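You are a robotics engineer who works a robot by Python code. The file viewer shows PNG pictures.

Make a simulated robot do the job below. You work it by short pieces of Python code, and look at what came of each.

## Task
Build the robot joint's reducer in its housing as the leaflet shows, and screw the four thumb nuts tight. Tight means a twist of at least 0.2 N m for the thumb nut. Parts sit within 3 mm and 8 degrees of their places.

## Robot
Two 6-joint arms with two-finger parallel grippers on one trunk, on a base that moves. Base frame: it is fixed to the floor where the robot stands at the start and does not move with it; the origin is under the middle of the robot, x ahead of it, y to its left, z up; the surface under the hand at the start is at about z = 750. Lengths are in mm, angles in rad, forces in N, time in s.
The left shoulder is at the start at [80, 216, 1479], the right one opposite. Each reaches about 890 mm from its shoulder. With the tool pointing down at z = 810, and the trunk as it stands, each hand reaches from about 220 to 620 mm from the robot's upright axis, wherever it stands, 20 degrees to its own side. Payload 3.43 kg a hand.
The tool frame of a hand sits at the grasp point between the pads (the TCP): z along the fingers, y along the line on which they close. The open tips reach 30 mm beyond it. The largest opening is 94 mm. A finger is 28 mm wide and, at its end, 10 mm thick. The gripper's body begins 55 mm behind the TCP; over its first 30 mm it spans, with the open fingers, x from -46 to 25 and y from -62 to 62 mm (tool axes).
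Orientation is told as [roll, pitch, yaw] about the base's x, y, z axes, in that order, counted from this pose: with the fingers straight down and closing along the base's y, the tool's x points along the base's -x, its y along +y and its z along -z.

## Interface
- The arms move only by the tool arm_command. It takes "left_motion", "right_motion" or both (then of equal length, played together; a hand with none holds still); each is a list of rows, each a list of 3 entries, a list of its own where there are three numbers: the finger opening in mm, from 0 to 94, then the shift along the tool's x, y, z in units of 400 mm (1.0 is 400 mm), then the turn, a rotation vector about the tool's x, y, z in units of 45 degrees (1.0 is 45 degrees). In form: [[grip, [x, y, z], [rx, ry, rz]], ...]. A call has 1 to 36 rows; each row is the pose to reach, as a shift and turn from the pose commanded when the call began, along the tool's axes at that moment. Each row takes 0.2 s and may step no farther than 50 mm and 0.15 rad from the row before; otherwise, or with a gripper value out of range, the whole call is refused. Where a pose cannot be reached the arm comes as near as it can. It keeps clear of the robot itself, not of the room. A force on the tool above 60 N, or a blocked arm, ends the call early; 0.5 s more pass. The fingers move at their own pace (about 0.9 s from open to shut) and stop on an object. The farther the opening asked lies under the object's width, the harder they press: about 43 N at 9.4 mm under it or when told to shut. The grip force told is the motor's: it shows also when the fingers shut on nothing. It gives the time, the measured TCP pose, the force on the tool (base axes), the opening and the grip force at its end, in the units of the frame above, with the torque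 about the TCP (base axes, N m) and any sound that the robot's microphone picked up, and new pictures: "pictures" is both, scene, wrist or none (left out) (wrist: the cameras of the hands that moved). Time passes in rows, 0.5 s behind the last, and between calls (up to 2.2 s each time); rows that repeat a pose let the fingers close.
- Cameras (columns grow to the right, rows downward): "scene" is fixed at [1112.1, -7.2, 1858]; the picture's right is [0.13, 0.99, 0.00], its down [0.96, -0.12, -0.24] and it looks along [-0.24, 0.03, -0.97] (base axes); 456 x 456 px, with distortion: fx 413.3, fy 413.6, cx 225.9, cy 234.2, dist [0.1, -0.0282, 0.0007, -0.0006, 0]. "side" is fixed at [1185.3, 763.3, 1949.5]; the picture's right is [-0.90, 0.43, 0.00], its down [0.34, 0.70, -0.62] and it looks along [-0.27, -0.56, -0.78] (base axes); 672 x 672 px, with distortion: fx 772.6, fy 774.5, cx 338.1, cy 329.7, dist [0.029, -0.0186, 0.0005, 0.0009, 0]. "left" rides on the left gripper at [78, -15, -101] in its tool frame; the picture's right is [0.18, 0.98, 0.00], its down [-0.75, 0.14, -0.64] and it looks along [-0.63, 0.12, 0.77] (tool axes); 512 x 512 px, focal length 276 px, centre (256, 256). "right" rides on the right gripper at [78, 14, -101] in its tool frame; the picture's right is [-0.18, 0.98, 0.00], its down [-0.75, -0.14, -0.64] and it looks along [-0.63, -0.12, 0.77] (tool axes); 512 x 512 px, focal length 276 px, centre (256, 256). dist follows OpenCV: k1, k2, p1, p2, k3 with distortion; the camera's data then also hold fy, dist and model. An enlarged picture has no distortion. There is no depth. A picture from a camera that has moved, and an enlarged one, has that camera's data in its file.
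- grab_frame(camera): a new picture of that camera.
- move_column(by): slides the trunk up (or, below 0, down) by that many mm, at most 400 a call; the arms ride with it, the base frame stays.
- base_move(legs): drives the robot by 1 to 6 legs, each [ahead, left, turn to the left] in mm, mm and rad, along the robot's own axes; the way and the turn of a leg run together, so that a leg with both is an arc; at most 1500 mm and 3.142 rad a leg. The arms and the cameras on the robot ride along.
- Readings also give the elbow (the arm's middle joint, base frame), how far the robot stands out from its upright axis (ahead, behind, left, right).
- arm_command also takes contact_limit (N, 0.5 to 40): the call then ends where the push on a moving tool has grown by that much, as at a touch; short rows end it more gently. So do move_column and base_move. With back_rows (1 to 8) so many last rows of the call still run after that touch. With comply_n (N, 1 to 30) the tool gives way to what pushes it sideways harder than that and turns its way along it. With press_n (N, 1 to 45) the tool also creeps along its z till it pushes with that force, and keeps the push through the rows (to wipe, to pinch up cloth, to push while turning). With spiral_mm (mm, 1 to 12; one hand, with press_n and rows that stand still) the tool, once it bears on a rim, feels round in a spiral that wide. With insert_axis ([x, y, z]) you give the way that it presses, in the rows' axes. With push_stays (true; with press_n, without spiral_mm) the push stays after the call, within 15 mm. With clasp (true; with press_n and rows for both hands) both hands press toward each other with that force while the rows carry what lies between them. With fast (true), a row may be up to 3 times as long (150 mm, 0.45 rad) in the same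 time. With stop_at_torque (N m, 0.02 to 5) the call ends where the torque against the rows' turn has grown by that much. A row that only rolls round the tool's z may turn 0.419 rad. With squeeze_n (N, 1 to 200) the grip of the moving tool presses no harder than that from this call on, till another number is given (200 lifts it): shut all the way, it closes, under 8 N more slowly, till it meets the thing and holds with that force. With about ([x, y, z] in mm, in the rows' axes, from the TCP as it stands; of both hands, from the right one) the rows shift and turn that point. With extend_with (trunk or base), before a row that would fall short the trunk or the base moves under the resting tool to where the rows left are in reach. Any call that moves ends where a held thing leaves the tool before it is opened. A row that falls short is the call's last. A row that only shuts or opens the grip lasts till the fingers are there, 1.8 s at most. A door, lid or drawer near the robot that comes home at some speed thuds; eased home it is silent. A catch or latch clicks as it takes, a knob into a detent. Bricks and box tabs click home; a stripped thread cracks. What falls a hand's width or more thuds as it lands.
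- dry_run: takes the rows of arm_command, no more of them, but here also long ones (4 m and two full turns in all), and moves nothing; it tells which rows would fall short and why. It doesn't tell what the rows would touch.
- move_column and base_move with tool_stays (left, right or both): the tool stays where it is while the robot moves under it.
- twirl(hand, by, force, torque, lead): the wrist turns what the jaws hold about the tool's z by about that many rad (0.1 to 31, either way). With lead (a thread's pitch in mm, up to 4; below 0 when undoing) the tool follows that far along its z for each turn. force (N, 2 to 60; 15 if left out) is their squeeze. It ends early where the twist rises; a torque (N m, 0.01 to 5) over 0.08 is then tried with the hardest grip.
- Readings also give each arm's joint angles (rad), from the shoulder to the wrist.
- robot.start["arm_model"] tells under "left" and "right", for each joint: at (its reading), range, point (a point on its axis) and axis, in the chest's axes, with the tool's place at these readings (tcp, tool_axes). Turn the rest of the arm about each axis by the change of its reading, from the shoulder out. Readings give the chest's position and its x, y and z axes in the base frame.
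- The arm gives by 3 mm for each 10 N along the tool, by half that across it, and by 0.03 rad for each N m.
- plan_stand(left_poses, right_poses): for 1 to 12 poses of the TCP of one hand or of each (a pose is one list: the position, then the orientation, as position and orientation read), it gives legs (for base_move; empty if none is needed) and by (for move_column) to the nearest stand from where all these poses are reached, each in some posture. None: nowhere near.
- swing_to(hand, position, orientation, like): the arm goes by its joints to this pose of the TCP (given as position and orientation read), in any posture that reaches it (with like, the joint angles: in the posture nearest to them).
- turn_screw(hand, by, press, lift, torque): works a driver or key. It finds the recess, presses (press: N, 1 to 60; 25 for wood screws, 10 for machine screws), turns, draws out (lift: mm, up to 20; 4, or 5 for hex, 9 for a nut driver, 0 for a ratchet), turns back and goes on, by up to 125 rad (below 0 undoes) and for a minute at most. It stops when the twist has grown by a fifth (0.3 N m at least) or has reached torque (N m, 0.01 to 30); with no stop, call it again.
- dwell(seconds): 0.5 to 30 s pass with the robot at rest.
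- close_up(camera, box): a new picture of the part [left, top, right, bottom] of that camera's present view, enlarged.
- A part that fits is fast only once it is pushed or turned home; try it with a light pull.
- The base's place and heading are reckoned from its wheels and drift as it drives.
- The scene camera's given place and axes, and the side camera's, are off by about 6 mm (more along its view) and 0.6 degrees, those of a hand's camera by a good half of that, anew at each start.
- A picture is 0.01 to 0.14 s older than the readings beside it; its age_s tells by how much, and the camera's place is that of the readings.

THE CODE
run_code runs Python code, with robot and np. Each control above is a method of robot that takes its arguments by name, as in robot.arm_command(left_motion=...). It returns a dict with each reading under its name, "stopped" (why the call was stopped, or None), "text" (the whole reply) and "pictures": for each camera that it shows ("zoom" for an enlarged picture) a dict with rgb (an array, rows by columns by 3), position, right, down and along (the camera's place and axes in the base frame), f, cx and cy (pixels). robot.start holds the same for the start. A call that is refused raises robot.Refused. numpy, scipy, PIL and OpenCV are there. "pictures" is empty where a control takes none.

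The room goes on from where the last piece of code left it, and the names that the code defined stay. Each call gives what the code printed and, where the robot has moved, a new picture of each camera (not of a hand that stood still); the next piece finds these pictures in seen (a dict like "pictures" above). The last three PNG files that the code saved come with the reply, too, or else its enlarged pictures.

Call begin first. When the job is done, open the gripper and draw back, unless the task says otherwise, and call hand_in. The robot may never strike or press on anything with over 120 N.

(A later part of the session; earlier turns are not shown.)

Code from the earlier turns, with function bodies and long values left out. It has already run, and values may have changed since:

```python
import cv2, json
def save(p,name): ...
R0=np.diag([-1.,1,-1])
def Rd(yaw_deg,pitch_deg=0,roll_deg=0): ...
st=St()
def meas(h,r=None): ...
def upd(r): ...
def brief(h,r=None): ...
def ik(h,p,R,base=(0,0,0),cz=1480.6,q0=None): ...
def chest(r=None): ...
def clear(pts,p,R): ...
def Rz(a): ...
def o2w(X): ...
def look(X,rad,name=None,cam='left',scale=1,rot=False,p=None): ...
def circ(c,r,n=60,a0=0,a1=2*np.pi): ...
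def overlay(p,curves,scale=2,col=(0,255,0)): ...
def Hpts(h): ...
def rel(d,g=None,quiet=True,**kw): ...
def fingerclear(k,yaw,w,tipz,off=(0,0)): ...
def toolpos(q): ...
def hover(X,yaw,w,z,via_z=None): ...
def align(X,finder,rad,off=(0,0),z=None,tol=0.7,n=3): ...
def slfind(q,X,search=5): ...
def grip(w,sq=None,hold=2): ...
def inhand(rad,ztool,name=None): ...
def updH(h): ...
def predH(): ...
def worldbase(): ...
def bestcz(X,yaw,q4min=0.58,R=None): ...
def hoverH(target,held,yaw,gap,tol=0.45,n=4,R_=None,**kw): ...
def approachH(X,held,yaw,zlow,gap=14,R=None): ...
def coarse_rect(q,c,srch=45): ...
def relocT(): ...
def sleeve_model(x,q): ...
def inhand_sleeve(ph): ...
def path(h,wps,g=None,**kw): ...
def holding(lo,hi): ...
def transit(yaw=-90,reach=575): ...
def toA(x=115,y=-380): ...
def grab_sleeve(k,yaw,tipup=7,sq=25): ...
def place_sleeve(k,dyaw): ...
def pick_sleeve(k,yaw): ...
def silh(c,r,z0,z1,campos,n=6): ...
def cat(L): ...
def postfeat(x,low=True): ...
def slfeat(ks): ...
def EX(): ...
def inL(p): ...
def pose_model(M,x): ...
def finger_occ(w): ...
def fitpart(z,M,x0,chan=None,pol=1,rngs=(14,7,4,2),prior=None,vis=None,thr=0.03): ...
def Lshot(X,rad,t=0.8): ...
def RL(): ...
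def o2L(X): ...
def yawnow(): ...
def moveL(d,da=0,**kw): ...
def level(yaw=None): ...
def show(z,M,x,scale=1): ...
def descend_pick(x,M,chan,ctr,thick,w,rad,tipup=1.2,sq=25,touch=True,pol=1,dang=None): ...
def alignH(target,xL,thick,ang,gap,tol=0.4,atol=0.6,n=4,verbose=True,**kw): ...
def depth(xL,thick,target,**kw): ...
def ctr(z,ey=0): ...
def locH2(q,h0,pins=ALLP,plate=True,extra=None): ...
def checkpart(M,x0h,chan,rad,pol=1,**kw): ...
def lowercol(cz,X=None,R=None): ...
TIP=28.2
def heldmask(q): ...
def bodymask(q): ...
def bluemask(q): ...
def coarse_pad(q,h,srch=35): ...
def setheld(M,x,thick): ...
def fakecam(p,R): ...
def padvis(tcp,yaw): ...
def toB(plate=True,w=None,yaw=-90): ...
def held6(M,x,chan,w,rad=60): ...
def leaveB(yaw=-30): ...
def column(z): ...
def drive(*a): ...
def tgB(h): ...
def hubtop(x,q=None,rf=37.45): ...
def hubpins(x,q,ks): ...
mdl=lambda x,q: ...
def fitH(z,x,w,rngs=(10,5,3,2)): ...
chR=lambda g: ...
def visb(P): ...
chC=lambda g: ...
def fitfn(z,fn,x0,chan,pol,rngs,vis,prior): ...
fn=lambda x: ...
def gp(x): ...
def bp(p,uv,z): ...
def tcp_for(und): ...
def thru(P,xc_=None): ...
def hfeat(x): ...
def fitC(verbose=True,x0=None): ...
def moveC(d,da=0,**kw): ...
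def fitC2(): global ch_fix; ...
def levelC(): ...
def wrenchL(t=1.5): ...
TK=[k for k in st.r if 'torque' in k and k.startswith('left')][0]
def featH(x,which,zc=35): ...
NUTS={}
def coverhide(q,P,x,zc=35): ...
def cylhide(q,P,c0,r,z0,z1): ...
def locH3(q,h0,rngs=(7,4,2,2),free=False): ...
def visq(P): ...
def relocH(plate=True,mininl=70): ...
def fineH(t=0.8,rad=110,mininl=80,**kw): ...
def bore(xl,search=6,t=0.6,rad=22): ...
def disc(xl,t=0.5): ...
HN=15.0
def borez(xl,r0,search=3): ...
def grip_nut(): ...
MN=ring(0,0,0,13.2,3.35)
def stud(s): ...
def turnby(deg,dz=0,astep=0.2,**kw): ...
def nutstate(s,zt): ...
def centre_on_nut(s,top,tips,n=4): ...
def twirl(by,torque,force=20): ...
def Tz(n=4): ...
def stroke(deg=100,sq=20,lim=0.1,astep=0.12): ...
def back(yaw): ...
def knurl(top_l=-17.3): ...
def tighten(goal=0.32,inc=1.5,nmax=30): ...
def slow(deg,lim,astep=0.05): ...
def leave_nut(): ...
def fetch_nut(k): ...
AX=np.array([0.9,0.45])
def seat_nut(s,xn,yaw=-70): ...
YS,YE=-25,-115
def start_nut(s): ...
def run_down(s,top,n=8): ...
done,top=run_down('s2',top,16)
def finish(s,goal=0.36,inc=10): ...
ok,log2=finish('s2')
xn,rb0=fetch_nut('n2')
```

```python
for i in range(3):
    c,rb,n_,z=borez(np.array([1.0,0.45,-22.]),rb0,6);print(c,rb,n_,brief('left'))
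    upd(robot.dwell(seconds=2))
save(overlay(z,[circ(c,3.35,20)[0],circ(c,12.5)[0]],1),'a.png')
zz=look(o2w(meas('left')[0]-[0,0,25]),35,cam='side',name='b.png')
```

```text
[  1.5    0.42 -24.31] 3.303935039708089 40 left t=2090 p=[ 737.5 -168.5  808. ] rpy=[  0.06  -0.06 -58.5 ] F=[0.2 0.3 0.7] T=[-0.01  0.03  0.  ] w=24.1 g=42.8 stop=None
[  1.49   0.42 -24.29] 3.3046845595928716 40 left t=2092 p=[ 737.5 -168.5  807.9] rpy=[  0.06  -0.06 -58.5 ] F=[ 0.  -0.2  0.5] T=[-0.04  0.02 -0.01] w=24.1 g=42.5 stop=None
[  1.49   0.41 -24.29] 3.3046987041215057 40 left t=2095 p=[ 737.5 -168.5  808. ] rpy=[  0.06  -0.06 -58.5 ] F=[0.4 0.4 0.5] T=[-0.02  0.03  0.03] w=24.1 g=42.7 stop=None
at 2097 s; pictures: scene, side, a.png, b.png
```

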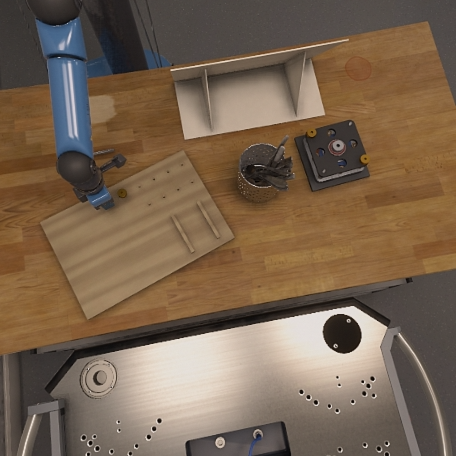

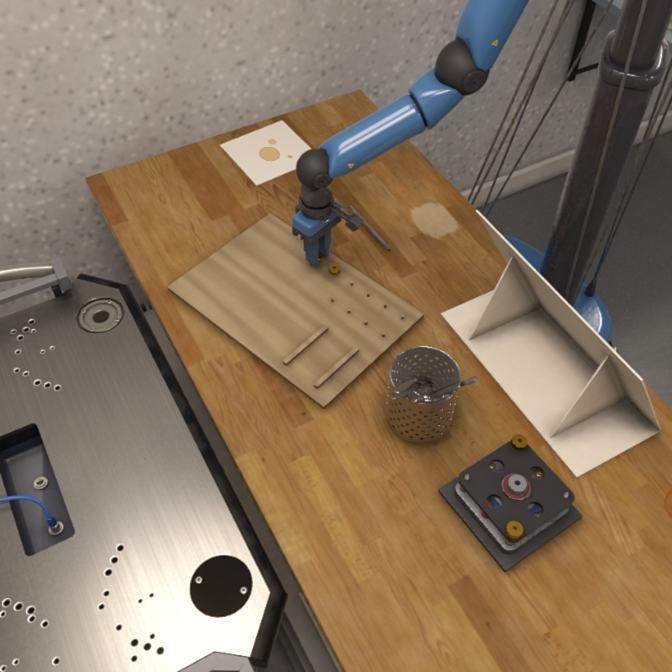

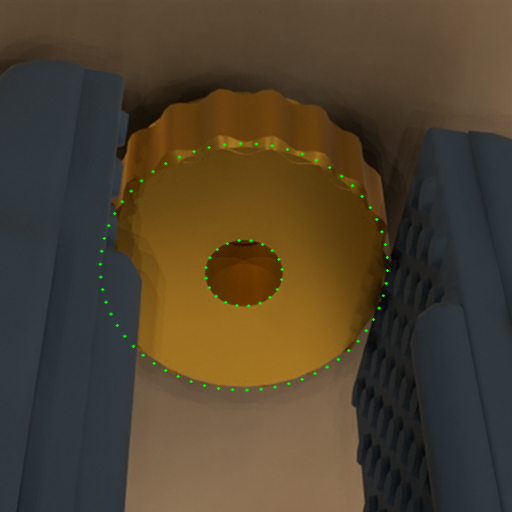

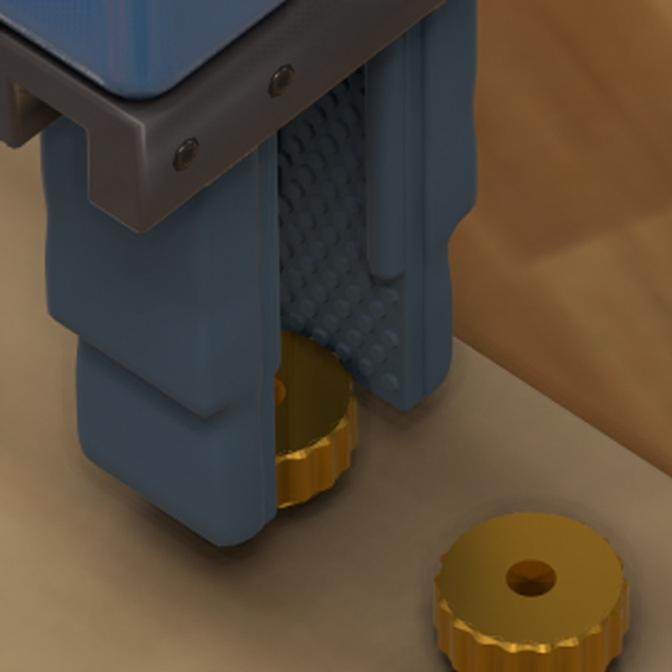

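```python
st.heldP=None
r=moveL([0,0,-10],step=0.7,contact_limit=3.5);print(brief('left'))
if not r['stopped']: raise RuntimeError('no touch')
grip(40,hold=5)
moveL([0,0,-6],step=1.5,contact_limit=4)
def grip_nut():
    r=moveL([0,0,-10],step=0.7,contact_limit=3.5)
    if not r['stopped']: raise RuntimeError('no touch')
    moveL([0,0,-0.8],hold=1)
    c,r0,n_,z=bore(np.r_[AX,-TIP+HN],5);print(' touch',c,round(r0,3),n_,st.r['left_contact_force'])
    moveL(np.r_[c[:2]-AX,2.2],hold=1);c=np.r_[AX,c[2]-1.4]
    for i in range(5):
        c,rb,n_,z=borez(c,r0,4);print(' up',c,n_)
        if abs(c[0]-AX[0])<0.45 and abs(c[1]-AX[1])<0.9 and -15.6<c[2]<-13.5: break
        d=np.r_[(c[:2]-AX)*0.8,0 if -15.6<c[2]<-13.5 else c[2]+14.5];moveL(d,hold=1);c=c-d
    grip(0,42,hold=7);print(' ',brief('left'));holding(22,28)
    r=moveL([0,0,12],step=2.5,contact_limit=12)
    if r['stopped']: raise RuntimeError('stuck')
    c2,rb,n_,z=borez(np.r_[c[0],AX[1],c[2]],r0,7);print(' in hand',c2,n_,brief('left'))
    return c2,r0,z
xn,rb0,z=grip_nut();save(overlay(z,[circ(xn,3.35,20)[0],circ(xn,12.5)[0]],1),'a.png')
xn=np.r_[xn,0];setheld(MN,xn,HN)
```

```text
left t=2099 p=[ 739.2 -168.5  803.3] rpy=[  0.06  -0.06 -58.5 ] F=[0.1 0.3 0.1] T=[ 0.01 -0.01 -0.01] w=24.1 g=42.6 stop=stopped in row 9 (left hand): the force on the tool changed by as much as was asked; the commanded pose now lies on the row's line, as far along as the tool got err=0.0
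left t=2099 p=[ 739.2 -168.5  803.3] rpy=[  0.06  -0.06 -58.5 ] F=[0.1 0.3 0.1] T=[ 0.01 -0.01 -0.01] w=24.1 g=42.6 stop=stopped in row 9 (left hand): the force on the tool changed by as much as was asked; the commanded pose now lies on the row's line, as far along as the tool got
left t=2105 p=[ 738.4 -168.3  792. ] rpy=[  0.06  -0.06 -58.5 ] F=[ 0.1 -0.7  1.3] T=[-0.01  0.   -0.01] w=40.3 g=0.0 stop=stopped in row 11 (left hand): the force on the tool changed by as much as was asked; the commanded pose now lies on the row's line, as far along as the tool got err=0.0
 touch [  1.62   1.05 -13.2 ] 3.362 40 [0.0, -0.6, 0.9]
 up [  0.98   0.14 -13.65] 40
  left t=2109 p=[ 738.6 -167.1  793.9] rpy=[  0.06  -0.06 -58.5 ] F=[ 0.2  0.  -0.3] T=[0.01 0.03 0.  ] w=24.4 g=43.5 stop=None
 in hand [  0.77   0.48 -13.7 ] 40 left t=2112 p=[ 739.6 -168.5  805.3] rpy=[  0.06  -0.06 -58.5 ] F=[ 0.5  0.7 -0.5] T=[ 0.01 -0.02 -0.01] w=24.4 g=43.2 stop=None
at 2112 s; pictures: scene, side, a.png
```

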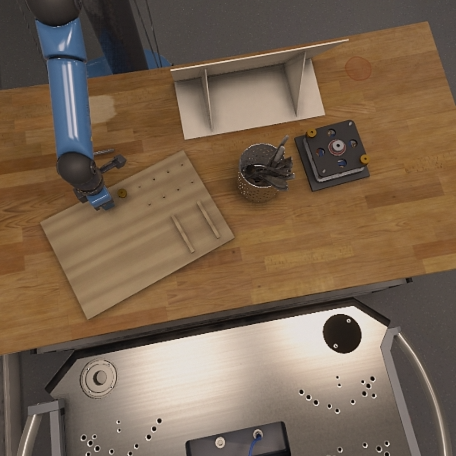

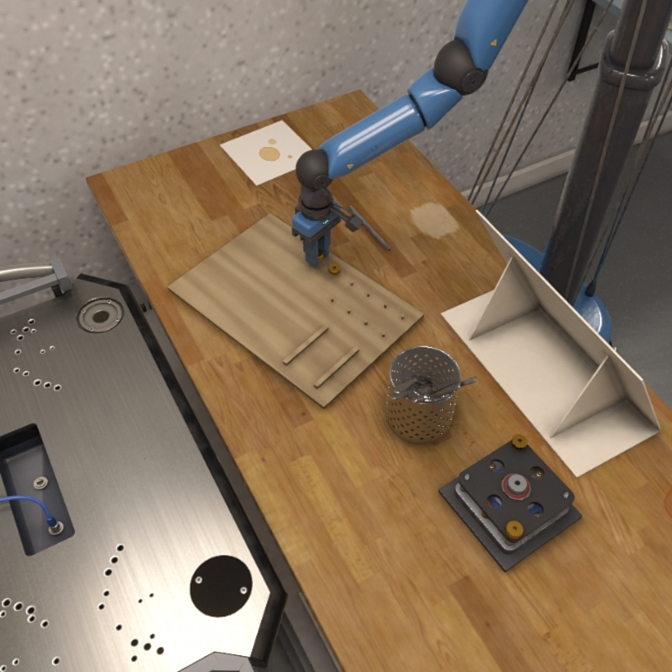

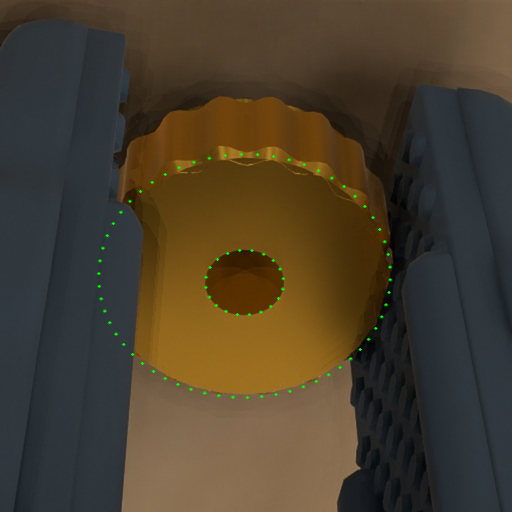

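```python
def nutcheck(xn):
    c,rb,n_,z=bore(xn[:3],7,t=0.5);print('  nut in hand',c,round(rb,3),n_)
    if np.linalg.norm(c[:2]-xn[:2])>1.2: save(z,'a.png');raise RuntimeError('nut shifted')
def seat_nut(s,xn,yaw=-70):
    held=R0@np.r_[xn[:2],xn[2]-HN];nutcheck(xn)
    approachH(stud(s)(st.H),held,yaw,845,gap=20);holding(22,27);nutcheck(xn)
    e,da,q=alignH(stud(s),xn,HN,None,10,tol=0.8,n=3,mininl=60);holding(22,27)
    e,da,q=alignH(stud(s),xn,HN,None,2.5,tol=0.45,n=6,mininl=60);nutcheck(xn)
    h=q['h'];save(overlay(q,[featH(h,w)[0] for w in ('pad','red','boss','win','edge')]+[circ(Hpts(h)['s%d'%i]+[0,0,h[3]],2.0,12)[0] for i in range(4)],1.5),'a.png')
    r=rel([e[0]*.6,e[1]*.6,e[2]-11],step=0.6,contact_limit=4);print(brief('left'))
    d,q=depth(xn,HN,stud(s),mininl=60);holding(22,27)
    return d
rel([0,0,15],step=8);nutcheck(xn)
xn[0]-=0.3
q,h=toB(w=(22,27),yaw=-75)
d=seat_nut('s1',xn)
```

```text
nut in hand [  0.77   0.48 -13.7 ] 3.358 40
base [-71.8 300.3] -35.64 None t 2121.4
H [579.58 443.27   0.31  -0.88] 17.48 {'inl': 244, 'n': 255, 'rms': 0.3, 'pins': 1} ring 0.87 moved [-6.6 -9.6]
base [-88.4 431.8] -35.52 None t 2123.7
H [581.47 440.59   0.3   -0.06] 17.43 {'inl': 285, 'n': 318, 'rms': 0.36, 'pins': 1} ring 0.68 moved [ 1.9 -2.7]
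world base [  5.28 461.94 -44.88]
  nut in hand [  0.76   0.47 -13.7 ] 3.322 40
  nut in hand [  0.76   0.47 -13.7 ] 3.329 40
  e [-0.84 -0.77 -9.15] da 0.00 tilt [-0.24 -0.15] {'inl': 120, 'n': 130, 'rms': 0.3, 'pins': 0}
  e [ 0.63  0.28 -1.16] da 0.00 tilt [-0.34 -0.07] {'inl': 119, 'n': 130, 'rms': 0.4, 'pins': 0}
  e [ 0.71  0.31 -8.75] da 0.00 tilt [-0.34 -0.07] {'inl': 115, 'n': 128, 'rms': 0.39, 'pins': 0}
  e [-0.18  0.38 -0.12] da 0.00 tilt [-0.17 -0.19] {'inl': 116, 'n': 122, 'rms': 0.38, 'pins': 0}
  nut in hand [  0.76   0.47 -13.7 ] 3.334 40
left t=2138 p=[510.5 480.1 850.1] rpy=[ -0.17  -0.11 -69.9 ] F=[-2.1  0.1 -0.3] T=[-0.01  0.    0.02] w=24.4 g=42.8 stop=stopped in row 16 (left hand): the force on the tool changed by as much as was asked; the commanded pose now lies on the row's line, as far along as the tool got err=0.0
left t=2138 p=[510.5 480.1 850.1] rpy=[ -0.17  -0.11 -69.9 ] F=[-2.1  0.1 -0.3] T=[-0.01  0.    0.02] w=24.4 g=42.8 stop=stopped in row 16 (left hand): the force on the tool changed by as much as was asked; the commanded pose now lies on the row's line, as far along as the tool got
  underside above plate 39.4 xy off [ 0.5  -0.06] F [-0.8, 4.0, -0.2]
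at 2138 s; pictures: scene, right, left, side, a.png
```

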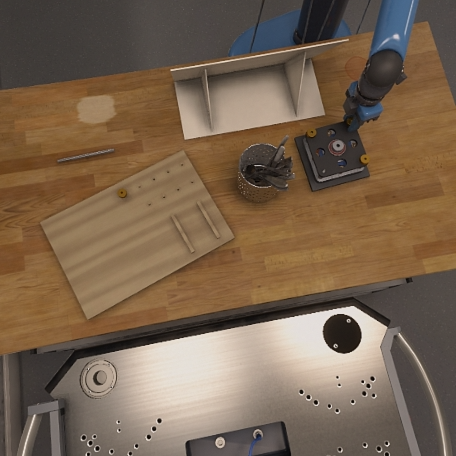

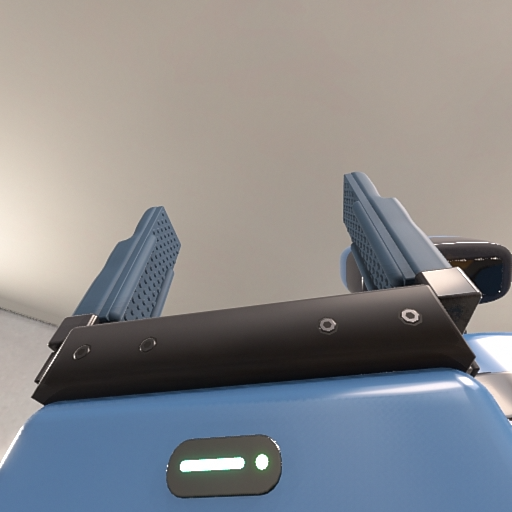

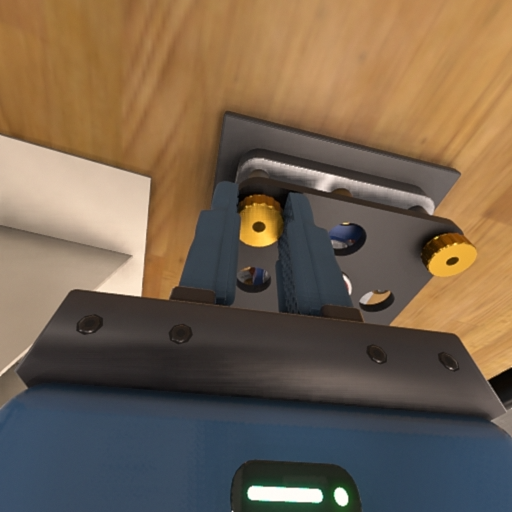

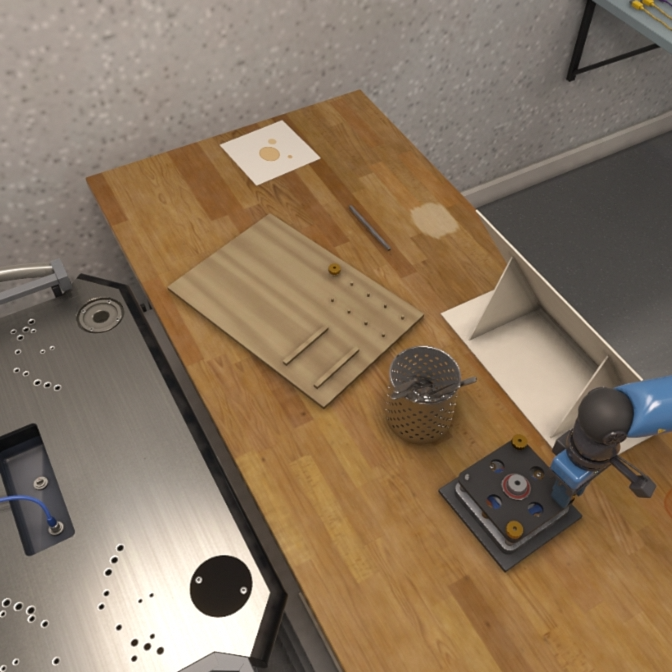

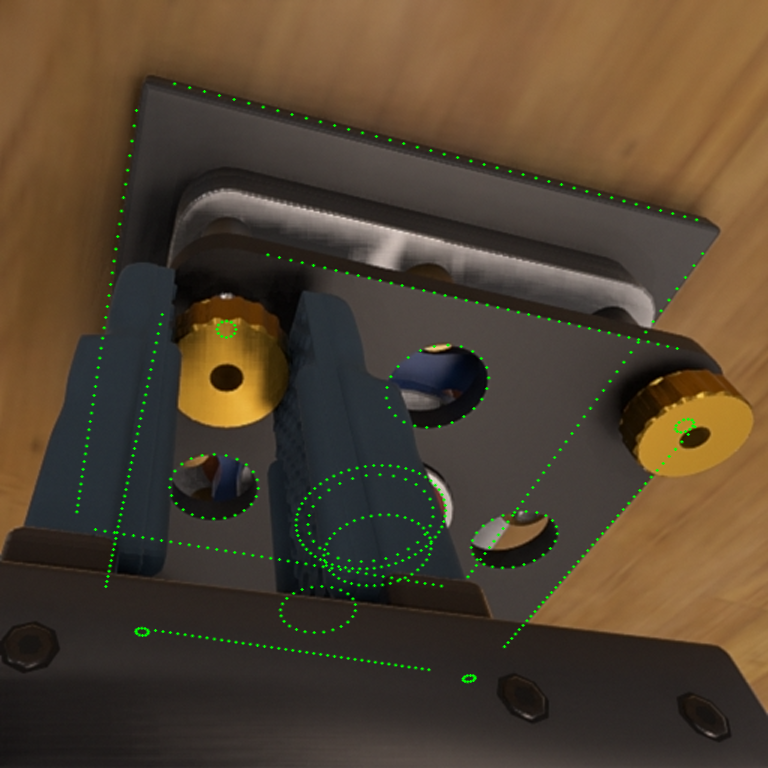

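```python
YS,YE=-68,-158
top=start_nut('s1')
done,top=run_down('s1',top,20);print(done,top,brief('left'))
```

```text
left t=2142 p=[511.  479.8 849.9] rpy=[  -0.11    0.   -158.25] F=[2.3 0.4 0.6] T=[0.01 0.04 0.04] w=24.4 g=42.7 stop=None
  nut top 54.9 (by size 53.9) in L [ -0.39  -0.24 -13.23] tips above plate 39.9 n 40
  nut top 55.6 (by size 54.2) in L [  0.89   0.93 -16.82] tips above plate 44.2 n 40
  nut top 55.6 (by size 54.3) in L [  0.77   0.73 -15.59] tips above plate 43.0 n 40
  left t=2156 p=[511.2 479.  851.7] rpy=[  -0.06    0.23 -158.02] F=[ 3.2 -0.8  2.8] T=[-0.01 -0.02  0.05] w=24.7 g=17.0 stop=None
  nut top 55.1 (by size 53.8) in L [  0.55   0.07 -15.91] tips above plate 42.8 n 40
  nut top 55.1 (by size 53.9) in L [  0.45  -0.03 -16.62] tips above plate 43.6 n 40
  stroke 90 deg Tz -0.03 -> 0.01 F [2.4, -0.4, 0.7] w 24.4 None
  stroke 90 deg Tz 0.04 -> 0.01 F [1.8, 0.7, -1.0] w 24.6 None
  stroke 90 deg Tz 0.0 -> 0.02 F [0.5, -0.4, 1.4] w 24.6 None
  stroke 90 deg Tz -0.02 -> 0.02 F [3.2, 3.1, -0.7] w 24.8 None
  nut top 54.1 (by size 52.5) in L [ -0.52   1.26 -17.34] tips above plate 43.2 n 40
  nut top 54.1 (by size 52.6) in L [  0.4    0.65 -17.15] tips above plate 43.0 n 40
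  stroke 90 deg Tz -0.02 -> 0.01 F [4.0, -0.3, 1.0] w 24.5 None
  stroke 91 deg Tz -0.04 -> 0.04 F [3.0, -1.4, -0.9] w 24.5 None
  stroke 90 deg Tz -0.01 -> 0.02 F [1.9, -2.1, 0.2] w 24.7 None
  stroke 90 deg Tz 0.03 -> 0.02 F [3.8, -0.9, -0.2] w 24.4 None
  nut top 52.9 (by size 51.5) in L [  1.74  -0.2  -17.09] tips above plate 41.8 n 40
  nut top 53.1 (by size 51.7) in L [  0.18   0.29 -17.16] tips above plate 42.0 n 40
  stroke 90 deg Tz -0.01 -> 0.04 F [0.5, 0.5, 0.4] w 24.9 None
  stroke 90 deg Tz 0.0 -> 0.04 F [0.8, -2.3, 0.3] w 24.5 None
  stroke 90 deg Tz -0.01 -> 0.02 F [2.4, 0.2, 4.0] w 24.6 None
  stroke 90 deg Tz -0.01 -> 0.02 F [1.9, 0.3, 0.3] w 24.6 None
  nut top 51.9 (by size 50.8) in L [  0.51   0.34 -17.15] tips above plate 40.9 n 36
  stroke 90 deg Tz 0.01 -> 0.08 F [3.2, 0.5, 1.0] w 24.7 None
  stroke 90 deg Tz 0.01 -> 0.09 F [1.8, 0.4, 0.7] w 24.8 None
left t=2283 p=[509.5 479.7 850.6] rpy=[  0.34   0.11 -95.17] F=[ 0.4 -0.1 -0.5] T=[ 0.01  0.01 -0.1 ] w=24.5 g=18.1 stop=stopped in row 5 (left hand): the torque grew by the amount asked; the commanded pose is now the measured one err=0.0
  stroke 27 deg Tz -0.01 -> -0.1 F [0.4, -0.1, -0.5] w 24.5 stopped in row 5 (left hand): the torque grew by the amount asked; the
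True 51.44270401330033 left t=2283 p=[509.5 479.7 850.6] rpy=[  0.34   0.11 -95.17] F=[ 0.4 -0.1 -0.5] T=[ 0.01  0.01 -0.1 ] w=24.5 g=18.1 stop=stopped in row 5 (left hand): the torque grew by the amount asked; the commanded pose is now the measured one
at 2283 s; pictures: scene, left, side, 2824_zoom.png, 2843_zoom.png, 2845_zoom.png
```

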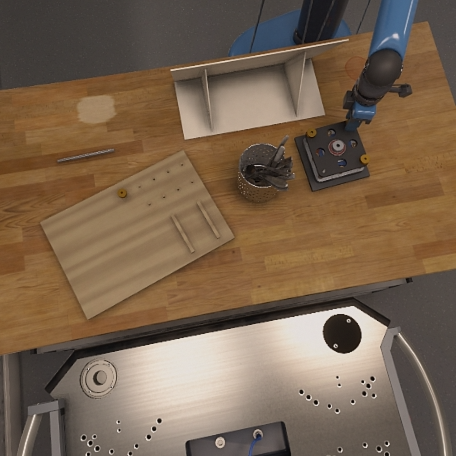

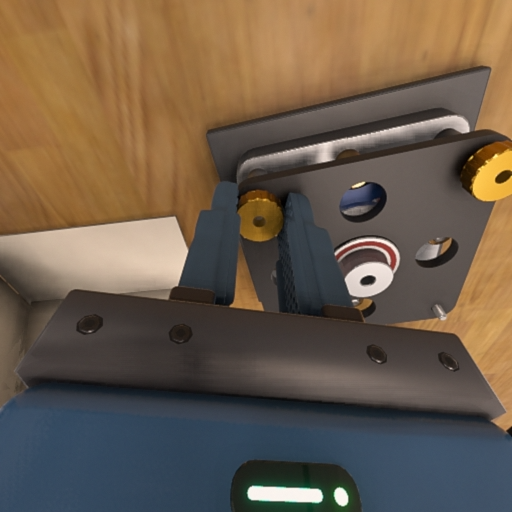

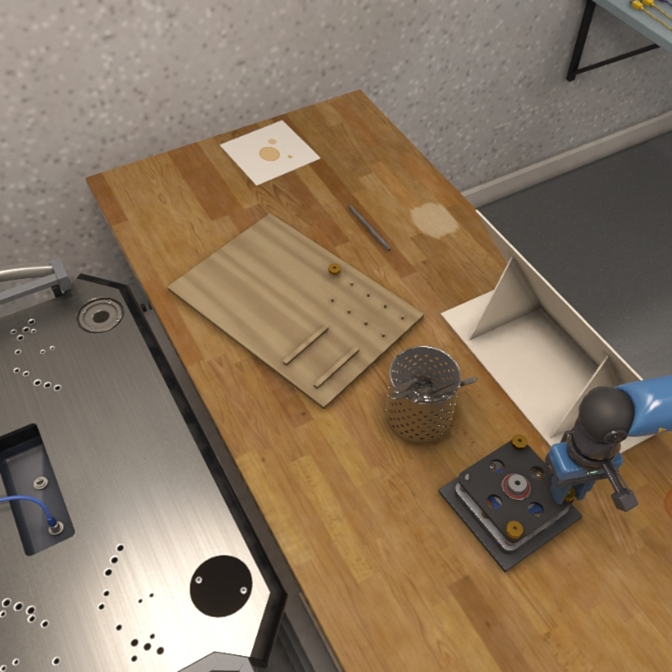

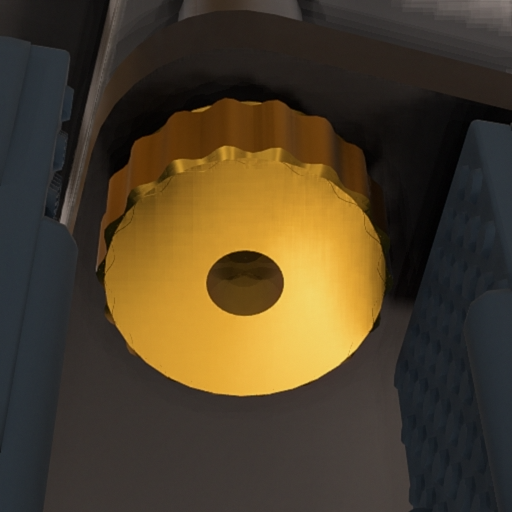

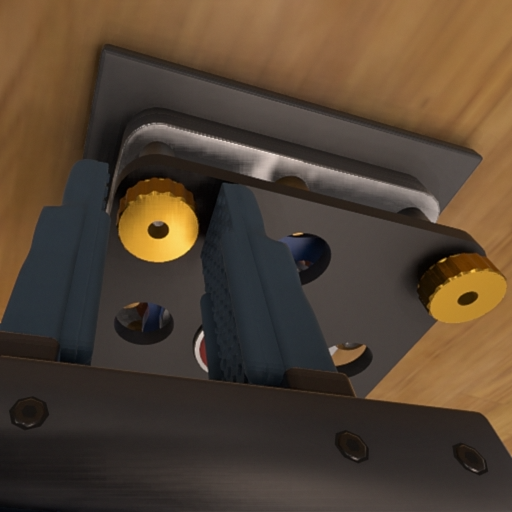

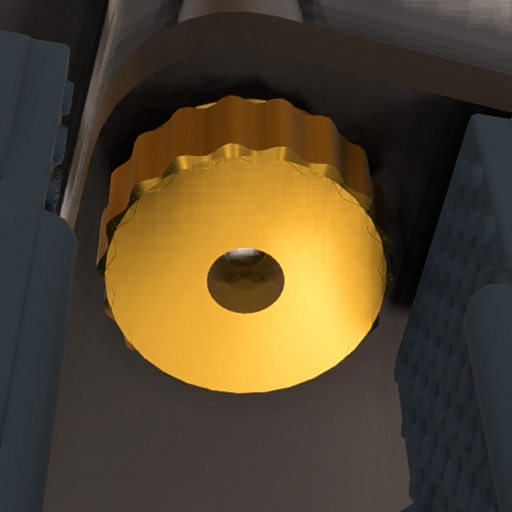

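```python
ok,log1=finish('s1');print(ok)
if not ok: raise RuntimeError('not tight')
import shutil;shutil.copy('a.png','b.png')
leave_nut()
xn,rb0=fetch_nut('n3')
```

```text
nut top 51.4 (by size 50.4) in L [ -0.27   0.74 -17.22] tips above plate 40.4 n 38
  nut top 51.4 (by size 50.5) in L [  0.6    0.3  -16.04] tips above plate 39.3 n 39
  twist [0.14, 0.19, 0.26, 0.3, 0.29, 0.32, 0.19, 0.23, 0.34] left t=2299 p=[510.4 479.4 848.3] rpy=[   0.17   -0.11 -157.33] F=[ 2.9 -1.4  1.3] T=[-0.03  0.01  0.34] w=23.9 g=43.4 stop=None
  nut top 51.3 (by size 50.3) in L [  0.92   0.62 -17.15] tips above plate 40.3 n 39
  twist [0.14, 0.19, 0.26, 0.3, 0.29, 0.32, 0.19, 0.23, 0.34, 0.36, 0.44] left t=2308 p=[510.2 481.2 849.8] rpy=[  0.17  -0.11 -87.09] F=[-0.2 -0.4  0.9] T=[-0.01  0.01  0.44] w=23.9 g=43.1 stop=None
True
base [ 160.1 -326.4] -35.35 None t 2322.8
tray (array([812.87, -68.14,   0.56]), 75, 84, 0.11608191507494364) moved [-0.6 22.3]
world base [ 122.64 -349.51  -44.82]
n3 [  4.49   2.66 -42.81] 3.3645845667437966 40
left t=2333 p=[ 712.1 -120.   792.8] rpy=[  0.11   0.34 -58.16] F=[-0.3  0.3  1.4] T=[ 0.    0.   -0.01] w=39.8 g=0.1 stop=stopped in row 12 (left hand): the force on the tool changed by as much as was asked; the commanded pose now lies on the row's line, as far along as the tool got err=0.0
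 touch [  1.4   -1.47 -13.2 ] 3.37 40 [-0.2, 0.5, 3.2]
 up [ -0.12   1.09 -14.73] 40
 up [  0.94   1.16 -15.05] 40
  left t=2339 p=[ 711.6 -119.9  793.4] rpy=[  0.06   0.4  -58.1 ] F=[ 0.5  0.  -0.4] T=[ 0.   -0.04  0.03] w=24.5 g=43.0 stop=None
 in hand [  0.92   0.51 -14.88] 40 left t=2341 p=[ 711.9 -120.1  807.2] rpy=[  0.17   0.46 -58.04] F=[-0.2 -0.5 -0.4] T=[-0.04  0.   -0.02] w=24.5 g=43.2 stop=None
at 2341 s; pictures: scene, right, left, side, b.png, a.png
```

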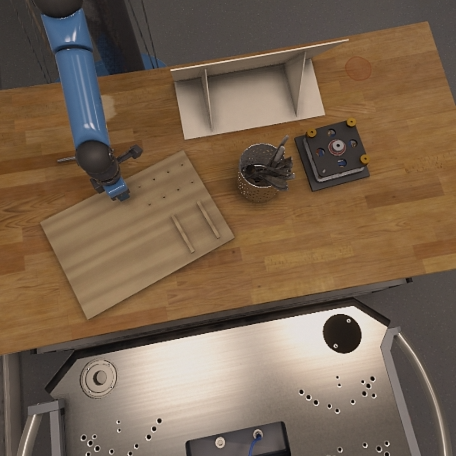

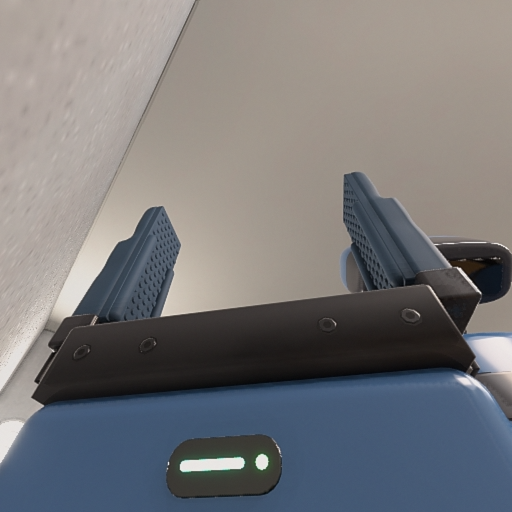

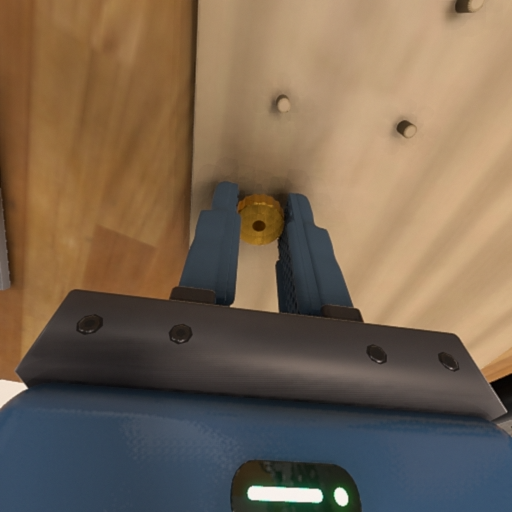

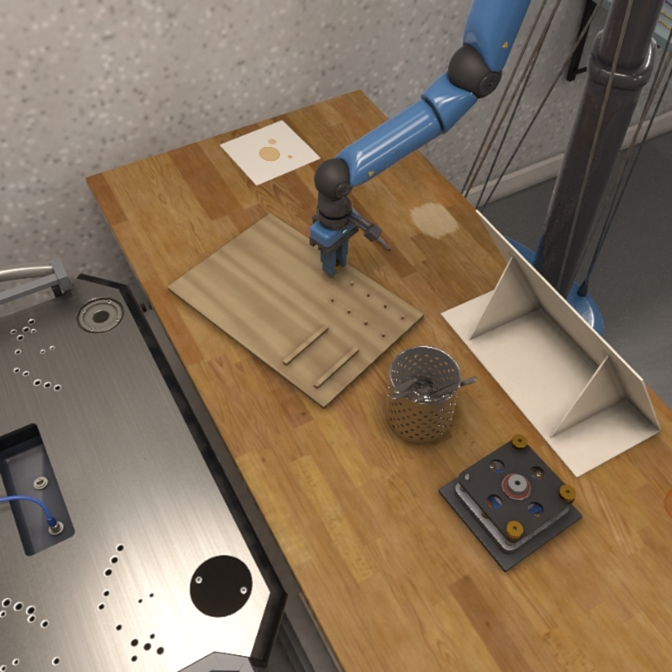

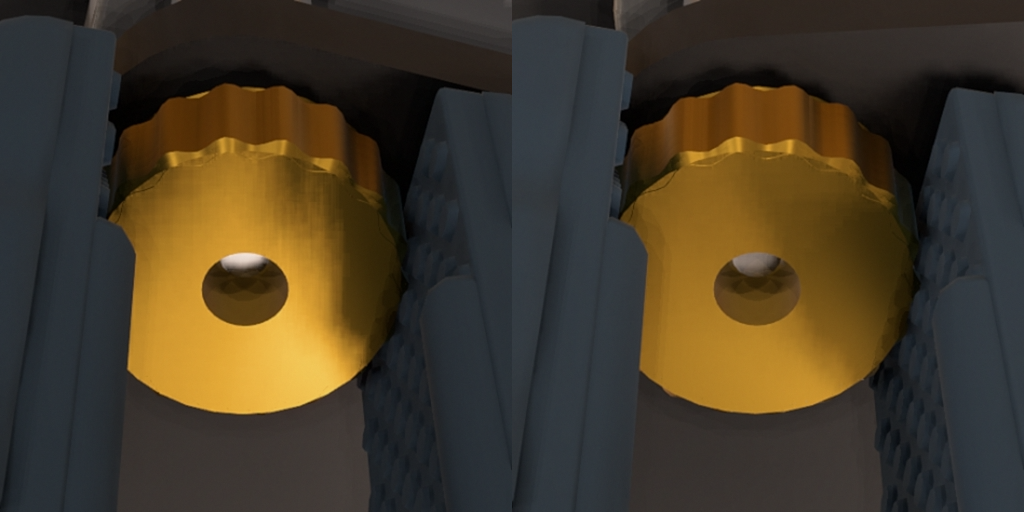

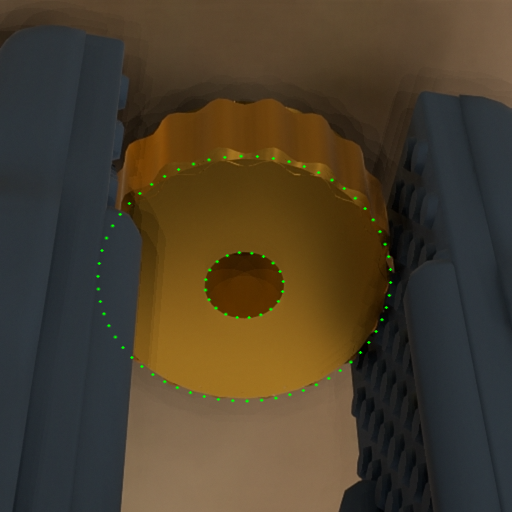

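```python
rel([0,0,15],step=8);nutcheck(xn)
xn[0]-=0.3
q,h=toB(w=(22,27),yaw=-75)
d=seat_nut('s3',xn)
c,C=chest();b=(c[0],c[1],np.arctan2(C[1,0],C[0,0]));X=np.r_[Hpts(st.H)['s3'][:2],848]
for yaw in range(-135,-19,15):
    qq,e_,pts=ik('left',X,Rd(yaw),b,c[2],st.r['left_joint angles']);print(yaw,clear(o2w(pts),o2w(X),Rz(-st.T[2])@Rd(yaw))[0].min(),round(e_,1),round(qq[3],2),end=' | ')
```

```text
nut in hand [  0.91   0.51 -14.88] 3.369 40
base [-46.2 291.9] -35.29 None t 2350.9
H [579.85 447.69   0.32   0.04] 18.48 {'inl': 132, 'n': 186, 'rms': 0.42, 'pins': 1} ring 0.52 moved [ -1.  -15.2]
base [-87.4 425.8] -33.98 None t 2354.0
H [580.8  444.09   0.31   0.18] 17.77 {'inl': 280, 'n': 312, 'rms': 0.35, 'pins': 1} ring 0.68 moved [ 1.  -3.6]
world base [  5.97 455.94 -43.79]
  nut in hand [  0.91   0.5  -14.88] 3.331 40
  nut in hand [  0.92   0.5  -14.88] 3.339 40
  e [ 0.24 -0.23 -6.34] da 0.00 tilt [-0.21 -0.03] {'inl': 207, 'n': 219, 'rms': 0.31, 'pins': 0}
  e [ 0.46 -0.03 -0.17] da 0.00 tilt [-0.07  0.03] {'inl': 198, 'n': 211, 'rms': 0.31, 'pins': 0}
  e [ 0.51 -0.03 -7.69] da 0.00 tilt [-0.07  0.03] {'inl': 198, 'n': 212, 'rms': 0.31, 'pins': 0}
  e [-1.18  0.34 -1.94] da 0.00 tilt [-0.25 -0.02] {'inl': 186, 'n': 201, 'rms': 0.31, 'pins': 0}
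  e [-0.35  0.55 -0.3 ] da 0.00 tilt [-0.2   0.09] {'inl': 157, 'n': 170, 'rms': 0.33, 'pins': 0}
  e [-0.49 -0.37  0.17] da 0.00 tilt [-0.15  0.02] {'inl': 161, 'n': 176, 'rms': 0.34, 'pins': 0}
  e [ 0.29 -0.26 -0.38] da 0.00 tilt [-0.13 -0.  ] {'inl': 161, 'n': 177, 'rms': 0.33, 'pins': 0}
  nut in hand [  0.92   0.5  -14.88] 3.34 40
left t=2373 p=[649.7 409.7 851.1] rpy=[  0.     0.06 -70.07] F=[ 1.9  1.  -0.8] T=[-0.01 -0.11  0.02] w=24.5 g=42.9 stop=stopped in row 14 (left hand): the force on the tool changed by as much as was asked; the commanded pose now lies on the row's line, as far along as the tool got err=0.0
left t=2373 p=[649.7 409.7 851.1] rpy=[  0.     0.06 -70.07] F=[ 1.9  1.  -0.8] T=[-0.01 -0.11  0.02] w=24.5 g=42.9 stop=stopped in row 14 (left hand): the force on the tool changed by as much as was asked; the commanded pose now lies on the row's line, as far along as the tool got
  underside above plate 39.5 xy off [0.65 0.7 ] F [3.4, 0.3, -0.7]
-135 32 0.0 0.64 | -120 40 0.0 0.64 | -105 50 0.0 0.64 | -90 54 0.0 0.64 | -75 54 0.0 0.64 | -60 53 0.0 0.64 | -45 43 0.0 0.64 | -30 34 0.0 0.64 |
at 2374 s; pictures: scene, right, left, side, a.png
```

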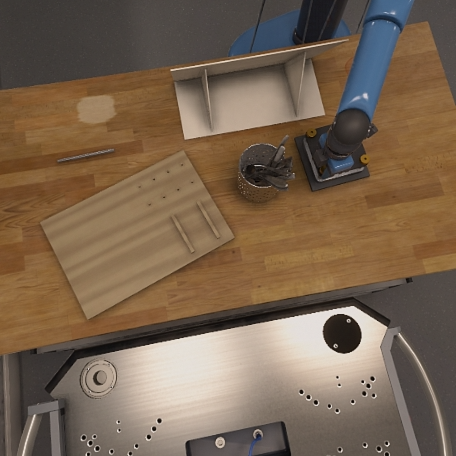

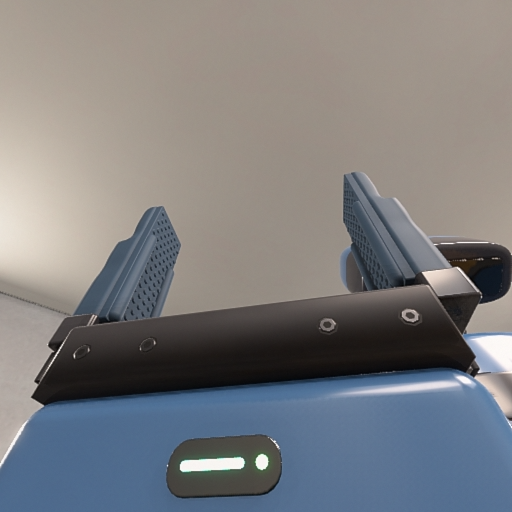

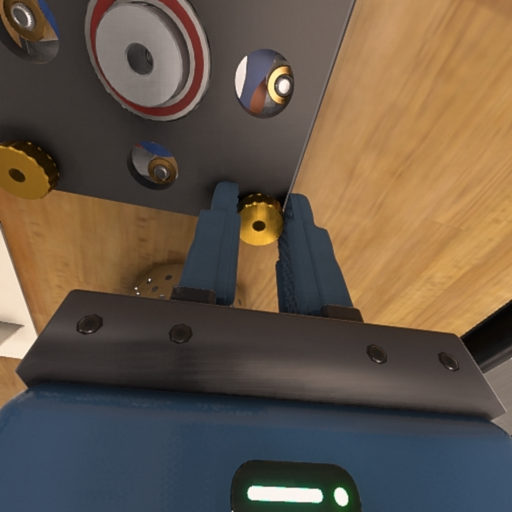

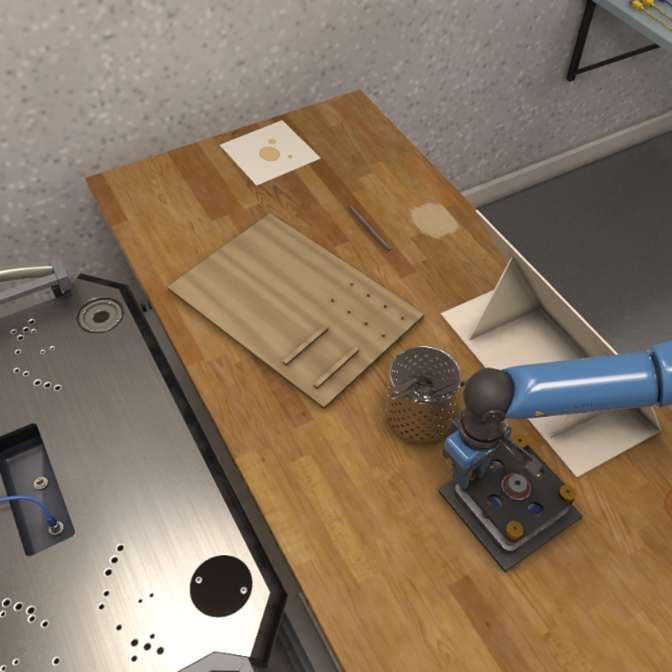

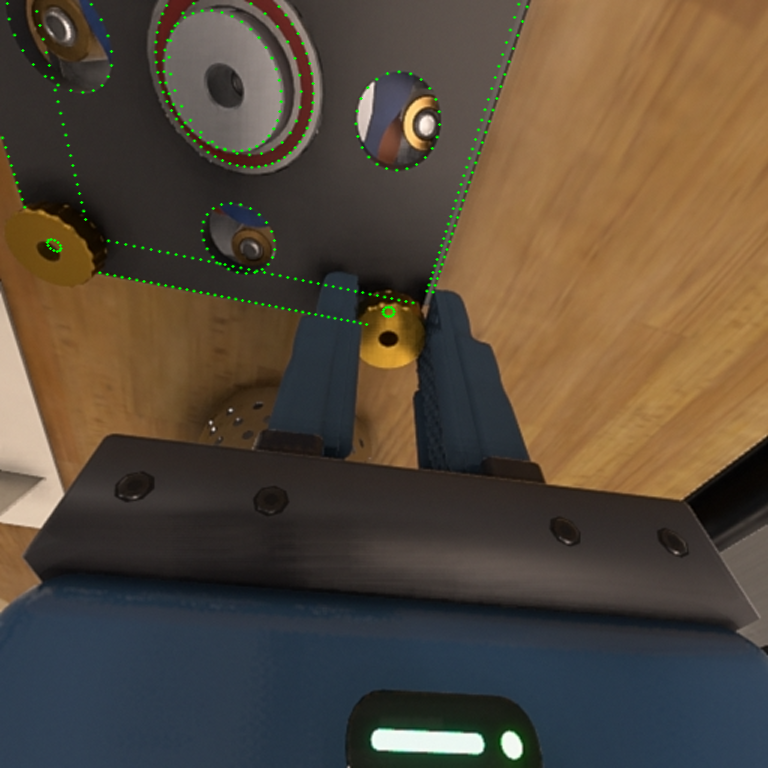

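```python
YS,YE=-42,-132
top=start_nut('s3')
done,top=run_down('s3',top,20);print(done,top,brief('left'))
if done: ok,log3=finish('s3');print(ok)
```

```text
left t=2377 p=[650.2 409.6 850.9] rpy=[   0.11    0.17 -131.84] F=[ 5.8  2.5 -1.7] T=[ 0.01 -0.01  0.02] w=24.5 g=43.2 stop=None
  nut top 54.8 (by size 53.6) in L [  0.85   1.75 -14.64] tips above plate 41.2 n 40
  nut top 54.8 (by size 53.6) in L [  0.67   0.17 -16.21] tips above plate 42.8 n 40
  left t=2389 p=[652.  409.1 853.5] rpy=[   0.06    0.06 -131.84] F=[ 1.2 -0.4  1.7] T=[ 0.   -0.06  0.03] w=24.7 g=17.0 stop=None
  nut top 54.5 (by size 53.5) in L [  0.08  -0.85 -16.01] tips above plate 42.3 n 40
  nut top 54.5 (by size 53.4) in L [  0.28   1.1  -18.08] tips above plate 44.4 n 40
  nut top 54.5 (by size 53.4) in L [  1.45   0.97 -16.76] tips above plate 43.1 n 40
  stroke 90 deg Tz -0.01 -> 0.04 F [5.5, 0.3, 0.3] w 24.6 None
  stroke 90 deg Tz -0.02 -> 0.06 F [5.5, -2.4, 0.7] w 24.5 None
  stroke 90 deg Tz -0.01 -> 0.04 F [4.8, -0.3, 0.3] w 24.4 None
  stroke 90 deg Tz 0.05 -> 0.0 F [4.5, 0.7, -0.5] w 24.8 None
  nut top 53.5 (by size 52.4) in L [  1.27  -0.83 -17.05] tips above plate 42.4 n 40
  nut top 53.5 (by size 52.7) in L [  0.07   0.26 -16.29] tips above plate 41.6 n 40
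  stroke 90 deg Tz -0.05 -> -0.02 F [2.3, 3.4, 0.2] w 24.5 None
  stroke 90 deg Tz -0.01 -> 0.05 F [0.5, 2.7, 1.9] w 24.7 None
  stroke 90 deg Tz 0.02 -> 0.0 F [5.2, 0.4, 0.1] w 24.6 None
  stroke 90 deg Tz 0.01 -> 0.02 F [4.4, 1.4, 0.4] w 24.6 None
  nut top 52.5 (by size 51.2) in L [  0.18   1.06 -17.4 ] tips above plate 41.7 n 40
  nut top 52.5 (by size 51.3) in L [  1.21   0.98 -16.67] tips above plate 41.0 n 40
  nut top 52.6 (by size 51.2) in L [  1.06   0.87 -17.25] tips above plate 41.6 n 40
  stroke 90 deg Tz 0.0 -> 0.03 F [3.8, 2.7, 0.3] w 24.6 None
  stroke 90 deg Tz -0.02 -> 0.01 F [3.3, 1.0, -0.4] w 24.9 None
  stroke 90 deg Tz 0.01 -> 0.03 F [3.5, -0.7, 0.8] w 24.7 None
  stroke 90 deg Tz 0.01 -> 0.04 F [4.2, 0.2, 1.1] w 24.6 None
  nut top 51.4 (by size 50.4) in L [  0.87   0.06 -16.4 ] tips above plate 39.6 n 37
  stroke 90 deg Tz 0.04 -> 0.03 F [1.5, 2.7, 2.4] w 24.5 None
  stroke 90 deg Tz 0.01 -> 0.04 F [4.0, 0.8, 1.9] w 24.7 None
left t=2527 p=[651.3 408.3 848.3] rpy=[   0.29    0.17 -115.62] F=[ 2.7 -0.7 -0.6] T=[-0.01 -0.05 -0.1 ] w=24.2 g=20.8 stop=stopped in row 11 (left hand): the torque grew by the amount asked; the commanded pose is now the measured one err=0.0
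  stroke 74 deg Tz 0.0 -> -0.1 F [2.7, -0.7, -0.6] w 24.2 stopped in row 11 (left hand): the torque grew by the amount asked; th
True 50.922912032771215 left t=2527 p=[651.3 408.3 848.3] rpy=[   0.29    0.17 -115.62] F=[ 2.7 -0.7 -0.6] T=[-0.01 -0.05 -0.1 ] w=24.2 g=20.8 stop=stopped in row 11 (left hand): the torque grew by the amount asked; the commanded pose is now the measured one
  nut top 50.9 (by size 50.3) in L [  0.43  -0.51 -16.41] tips above plate 39.1 n 40
  nut top 50.9 (by size 50.2) in L [  1.01   0.08 -16.09] tips above plate 38.7 n 39
  nut top 50.9 (by size 50.2) in L [ -0.08   0.67 -17.05] tips above plate 39.8 n 39
  twist [0.21, 0.19, 0.18, 0.23, 0.31, 0.28, 0.33, 0.36, 0.32] left t=2546 p=[650.4 407.9 850.6] rpy=[   0.11   -0.11 -130.92] F=[2.4 1.6 0.6] T=[ 0.01 -0.21  0.32] w=24.0 g=43.1 stop=None
  nut top 50.8 (by size 50.0) in L [  0.61   0.74 -17.38] tips above plate 40.0 n 40
  twist [0.21, 0.19, 0.18, 0.23, 0.31, 0.28, 0.33, 0.36, 0.32, 0.45] left t=2553 p=[650.6 409.6 849.5] rpy=[  0.    -0.23 -50.53] F=[2.2 0.7 0. ] T=[-0.02  0.06  0.45] w=23.9 g=43.1 stop=None
True
at 2553 s; pictures: scene, left, side, a.png
```

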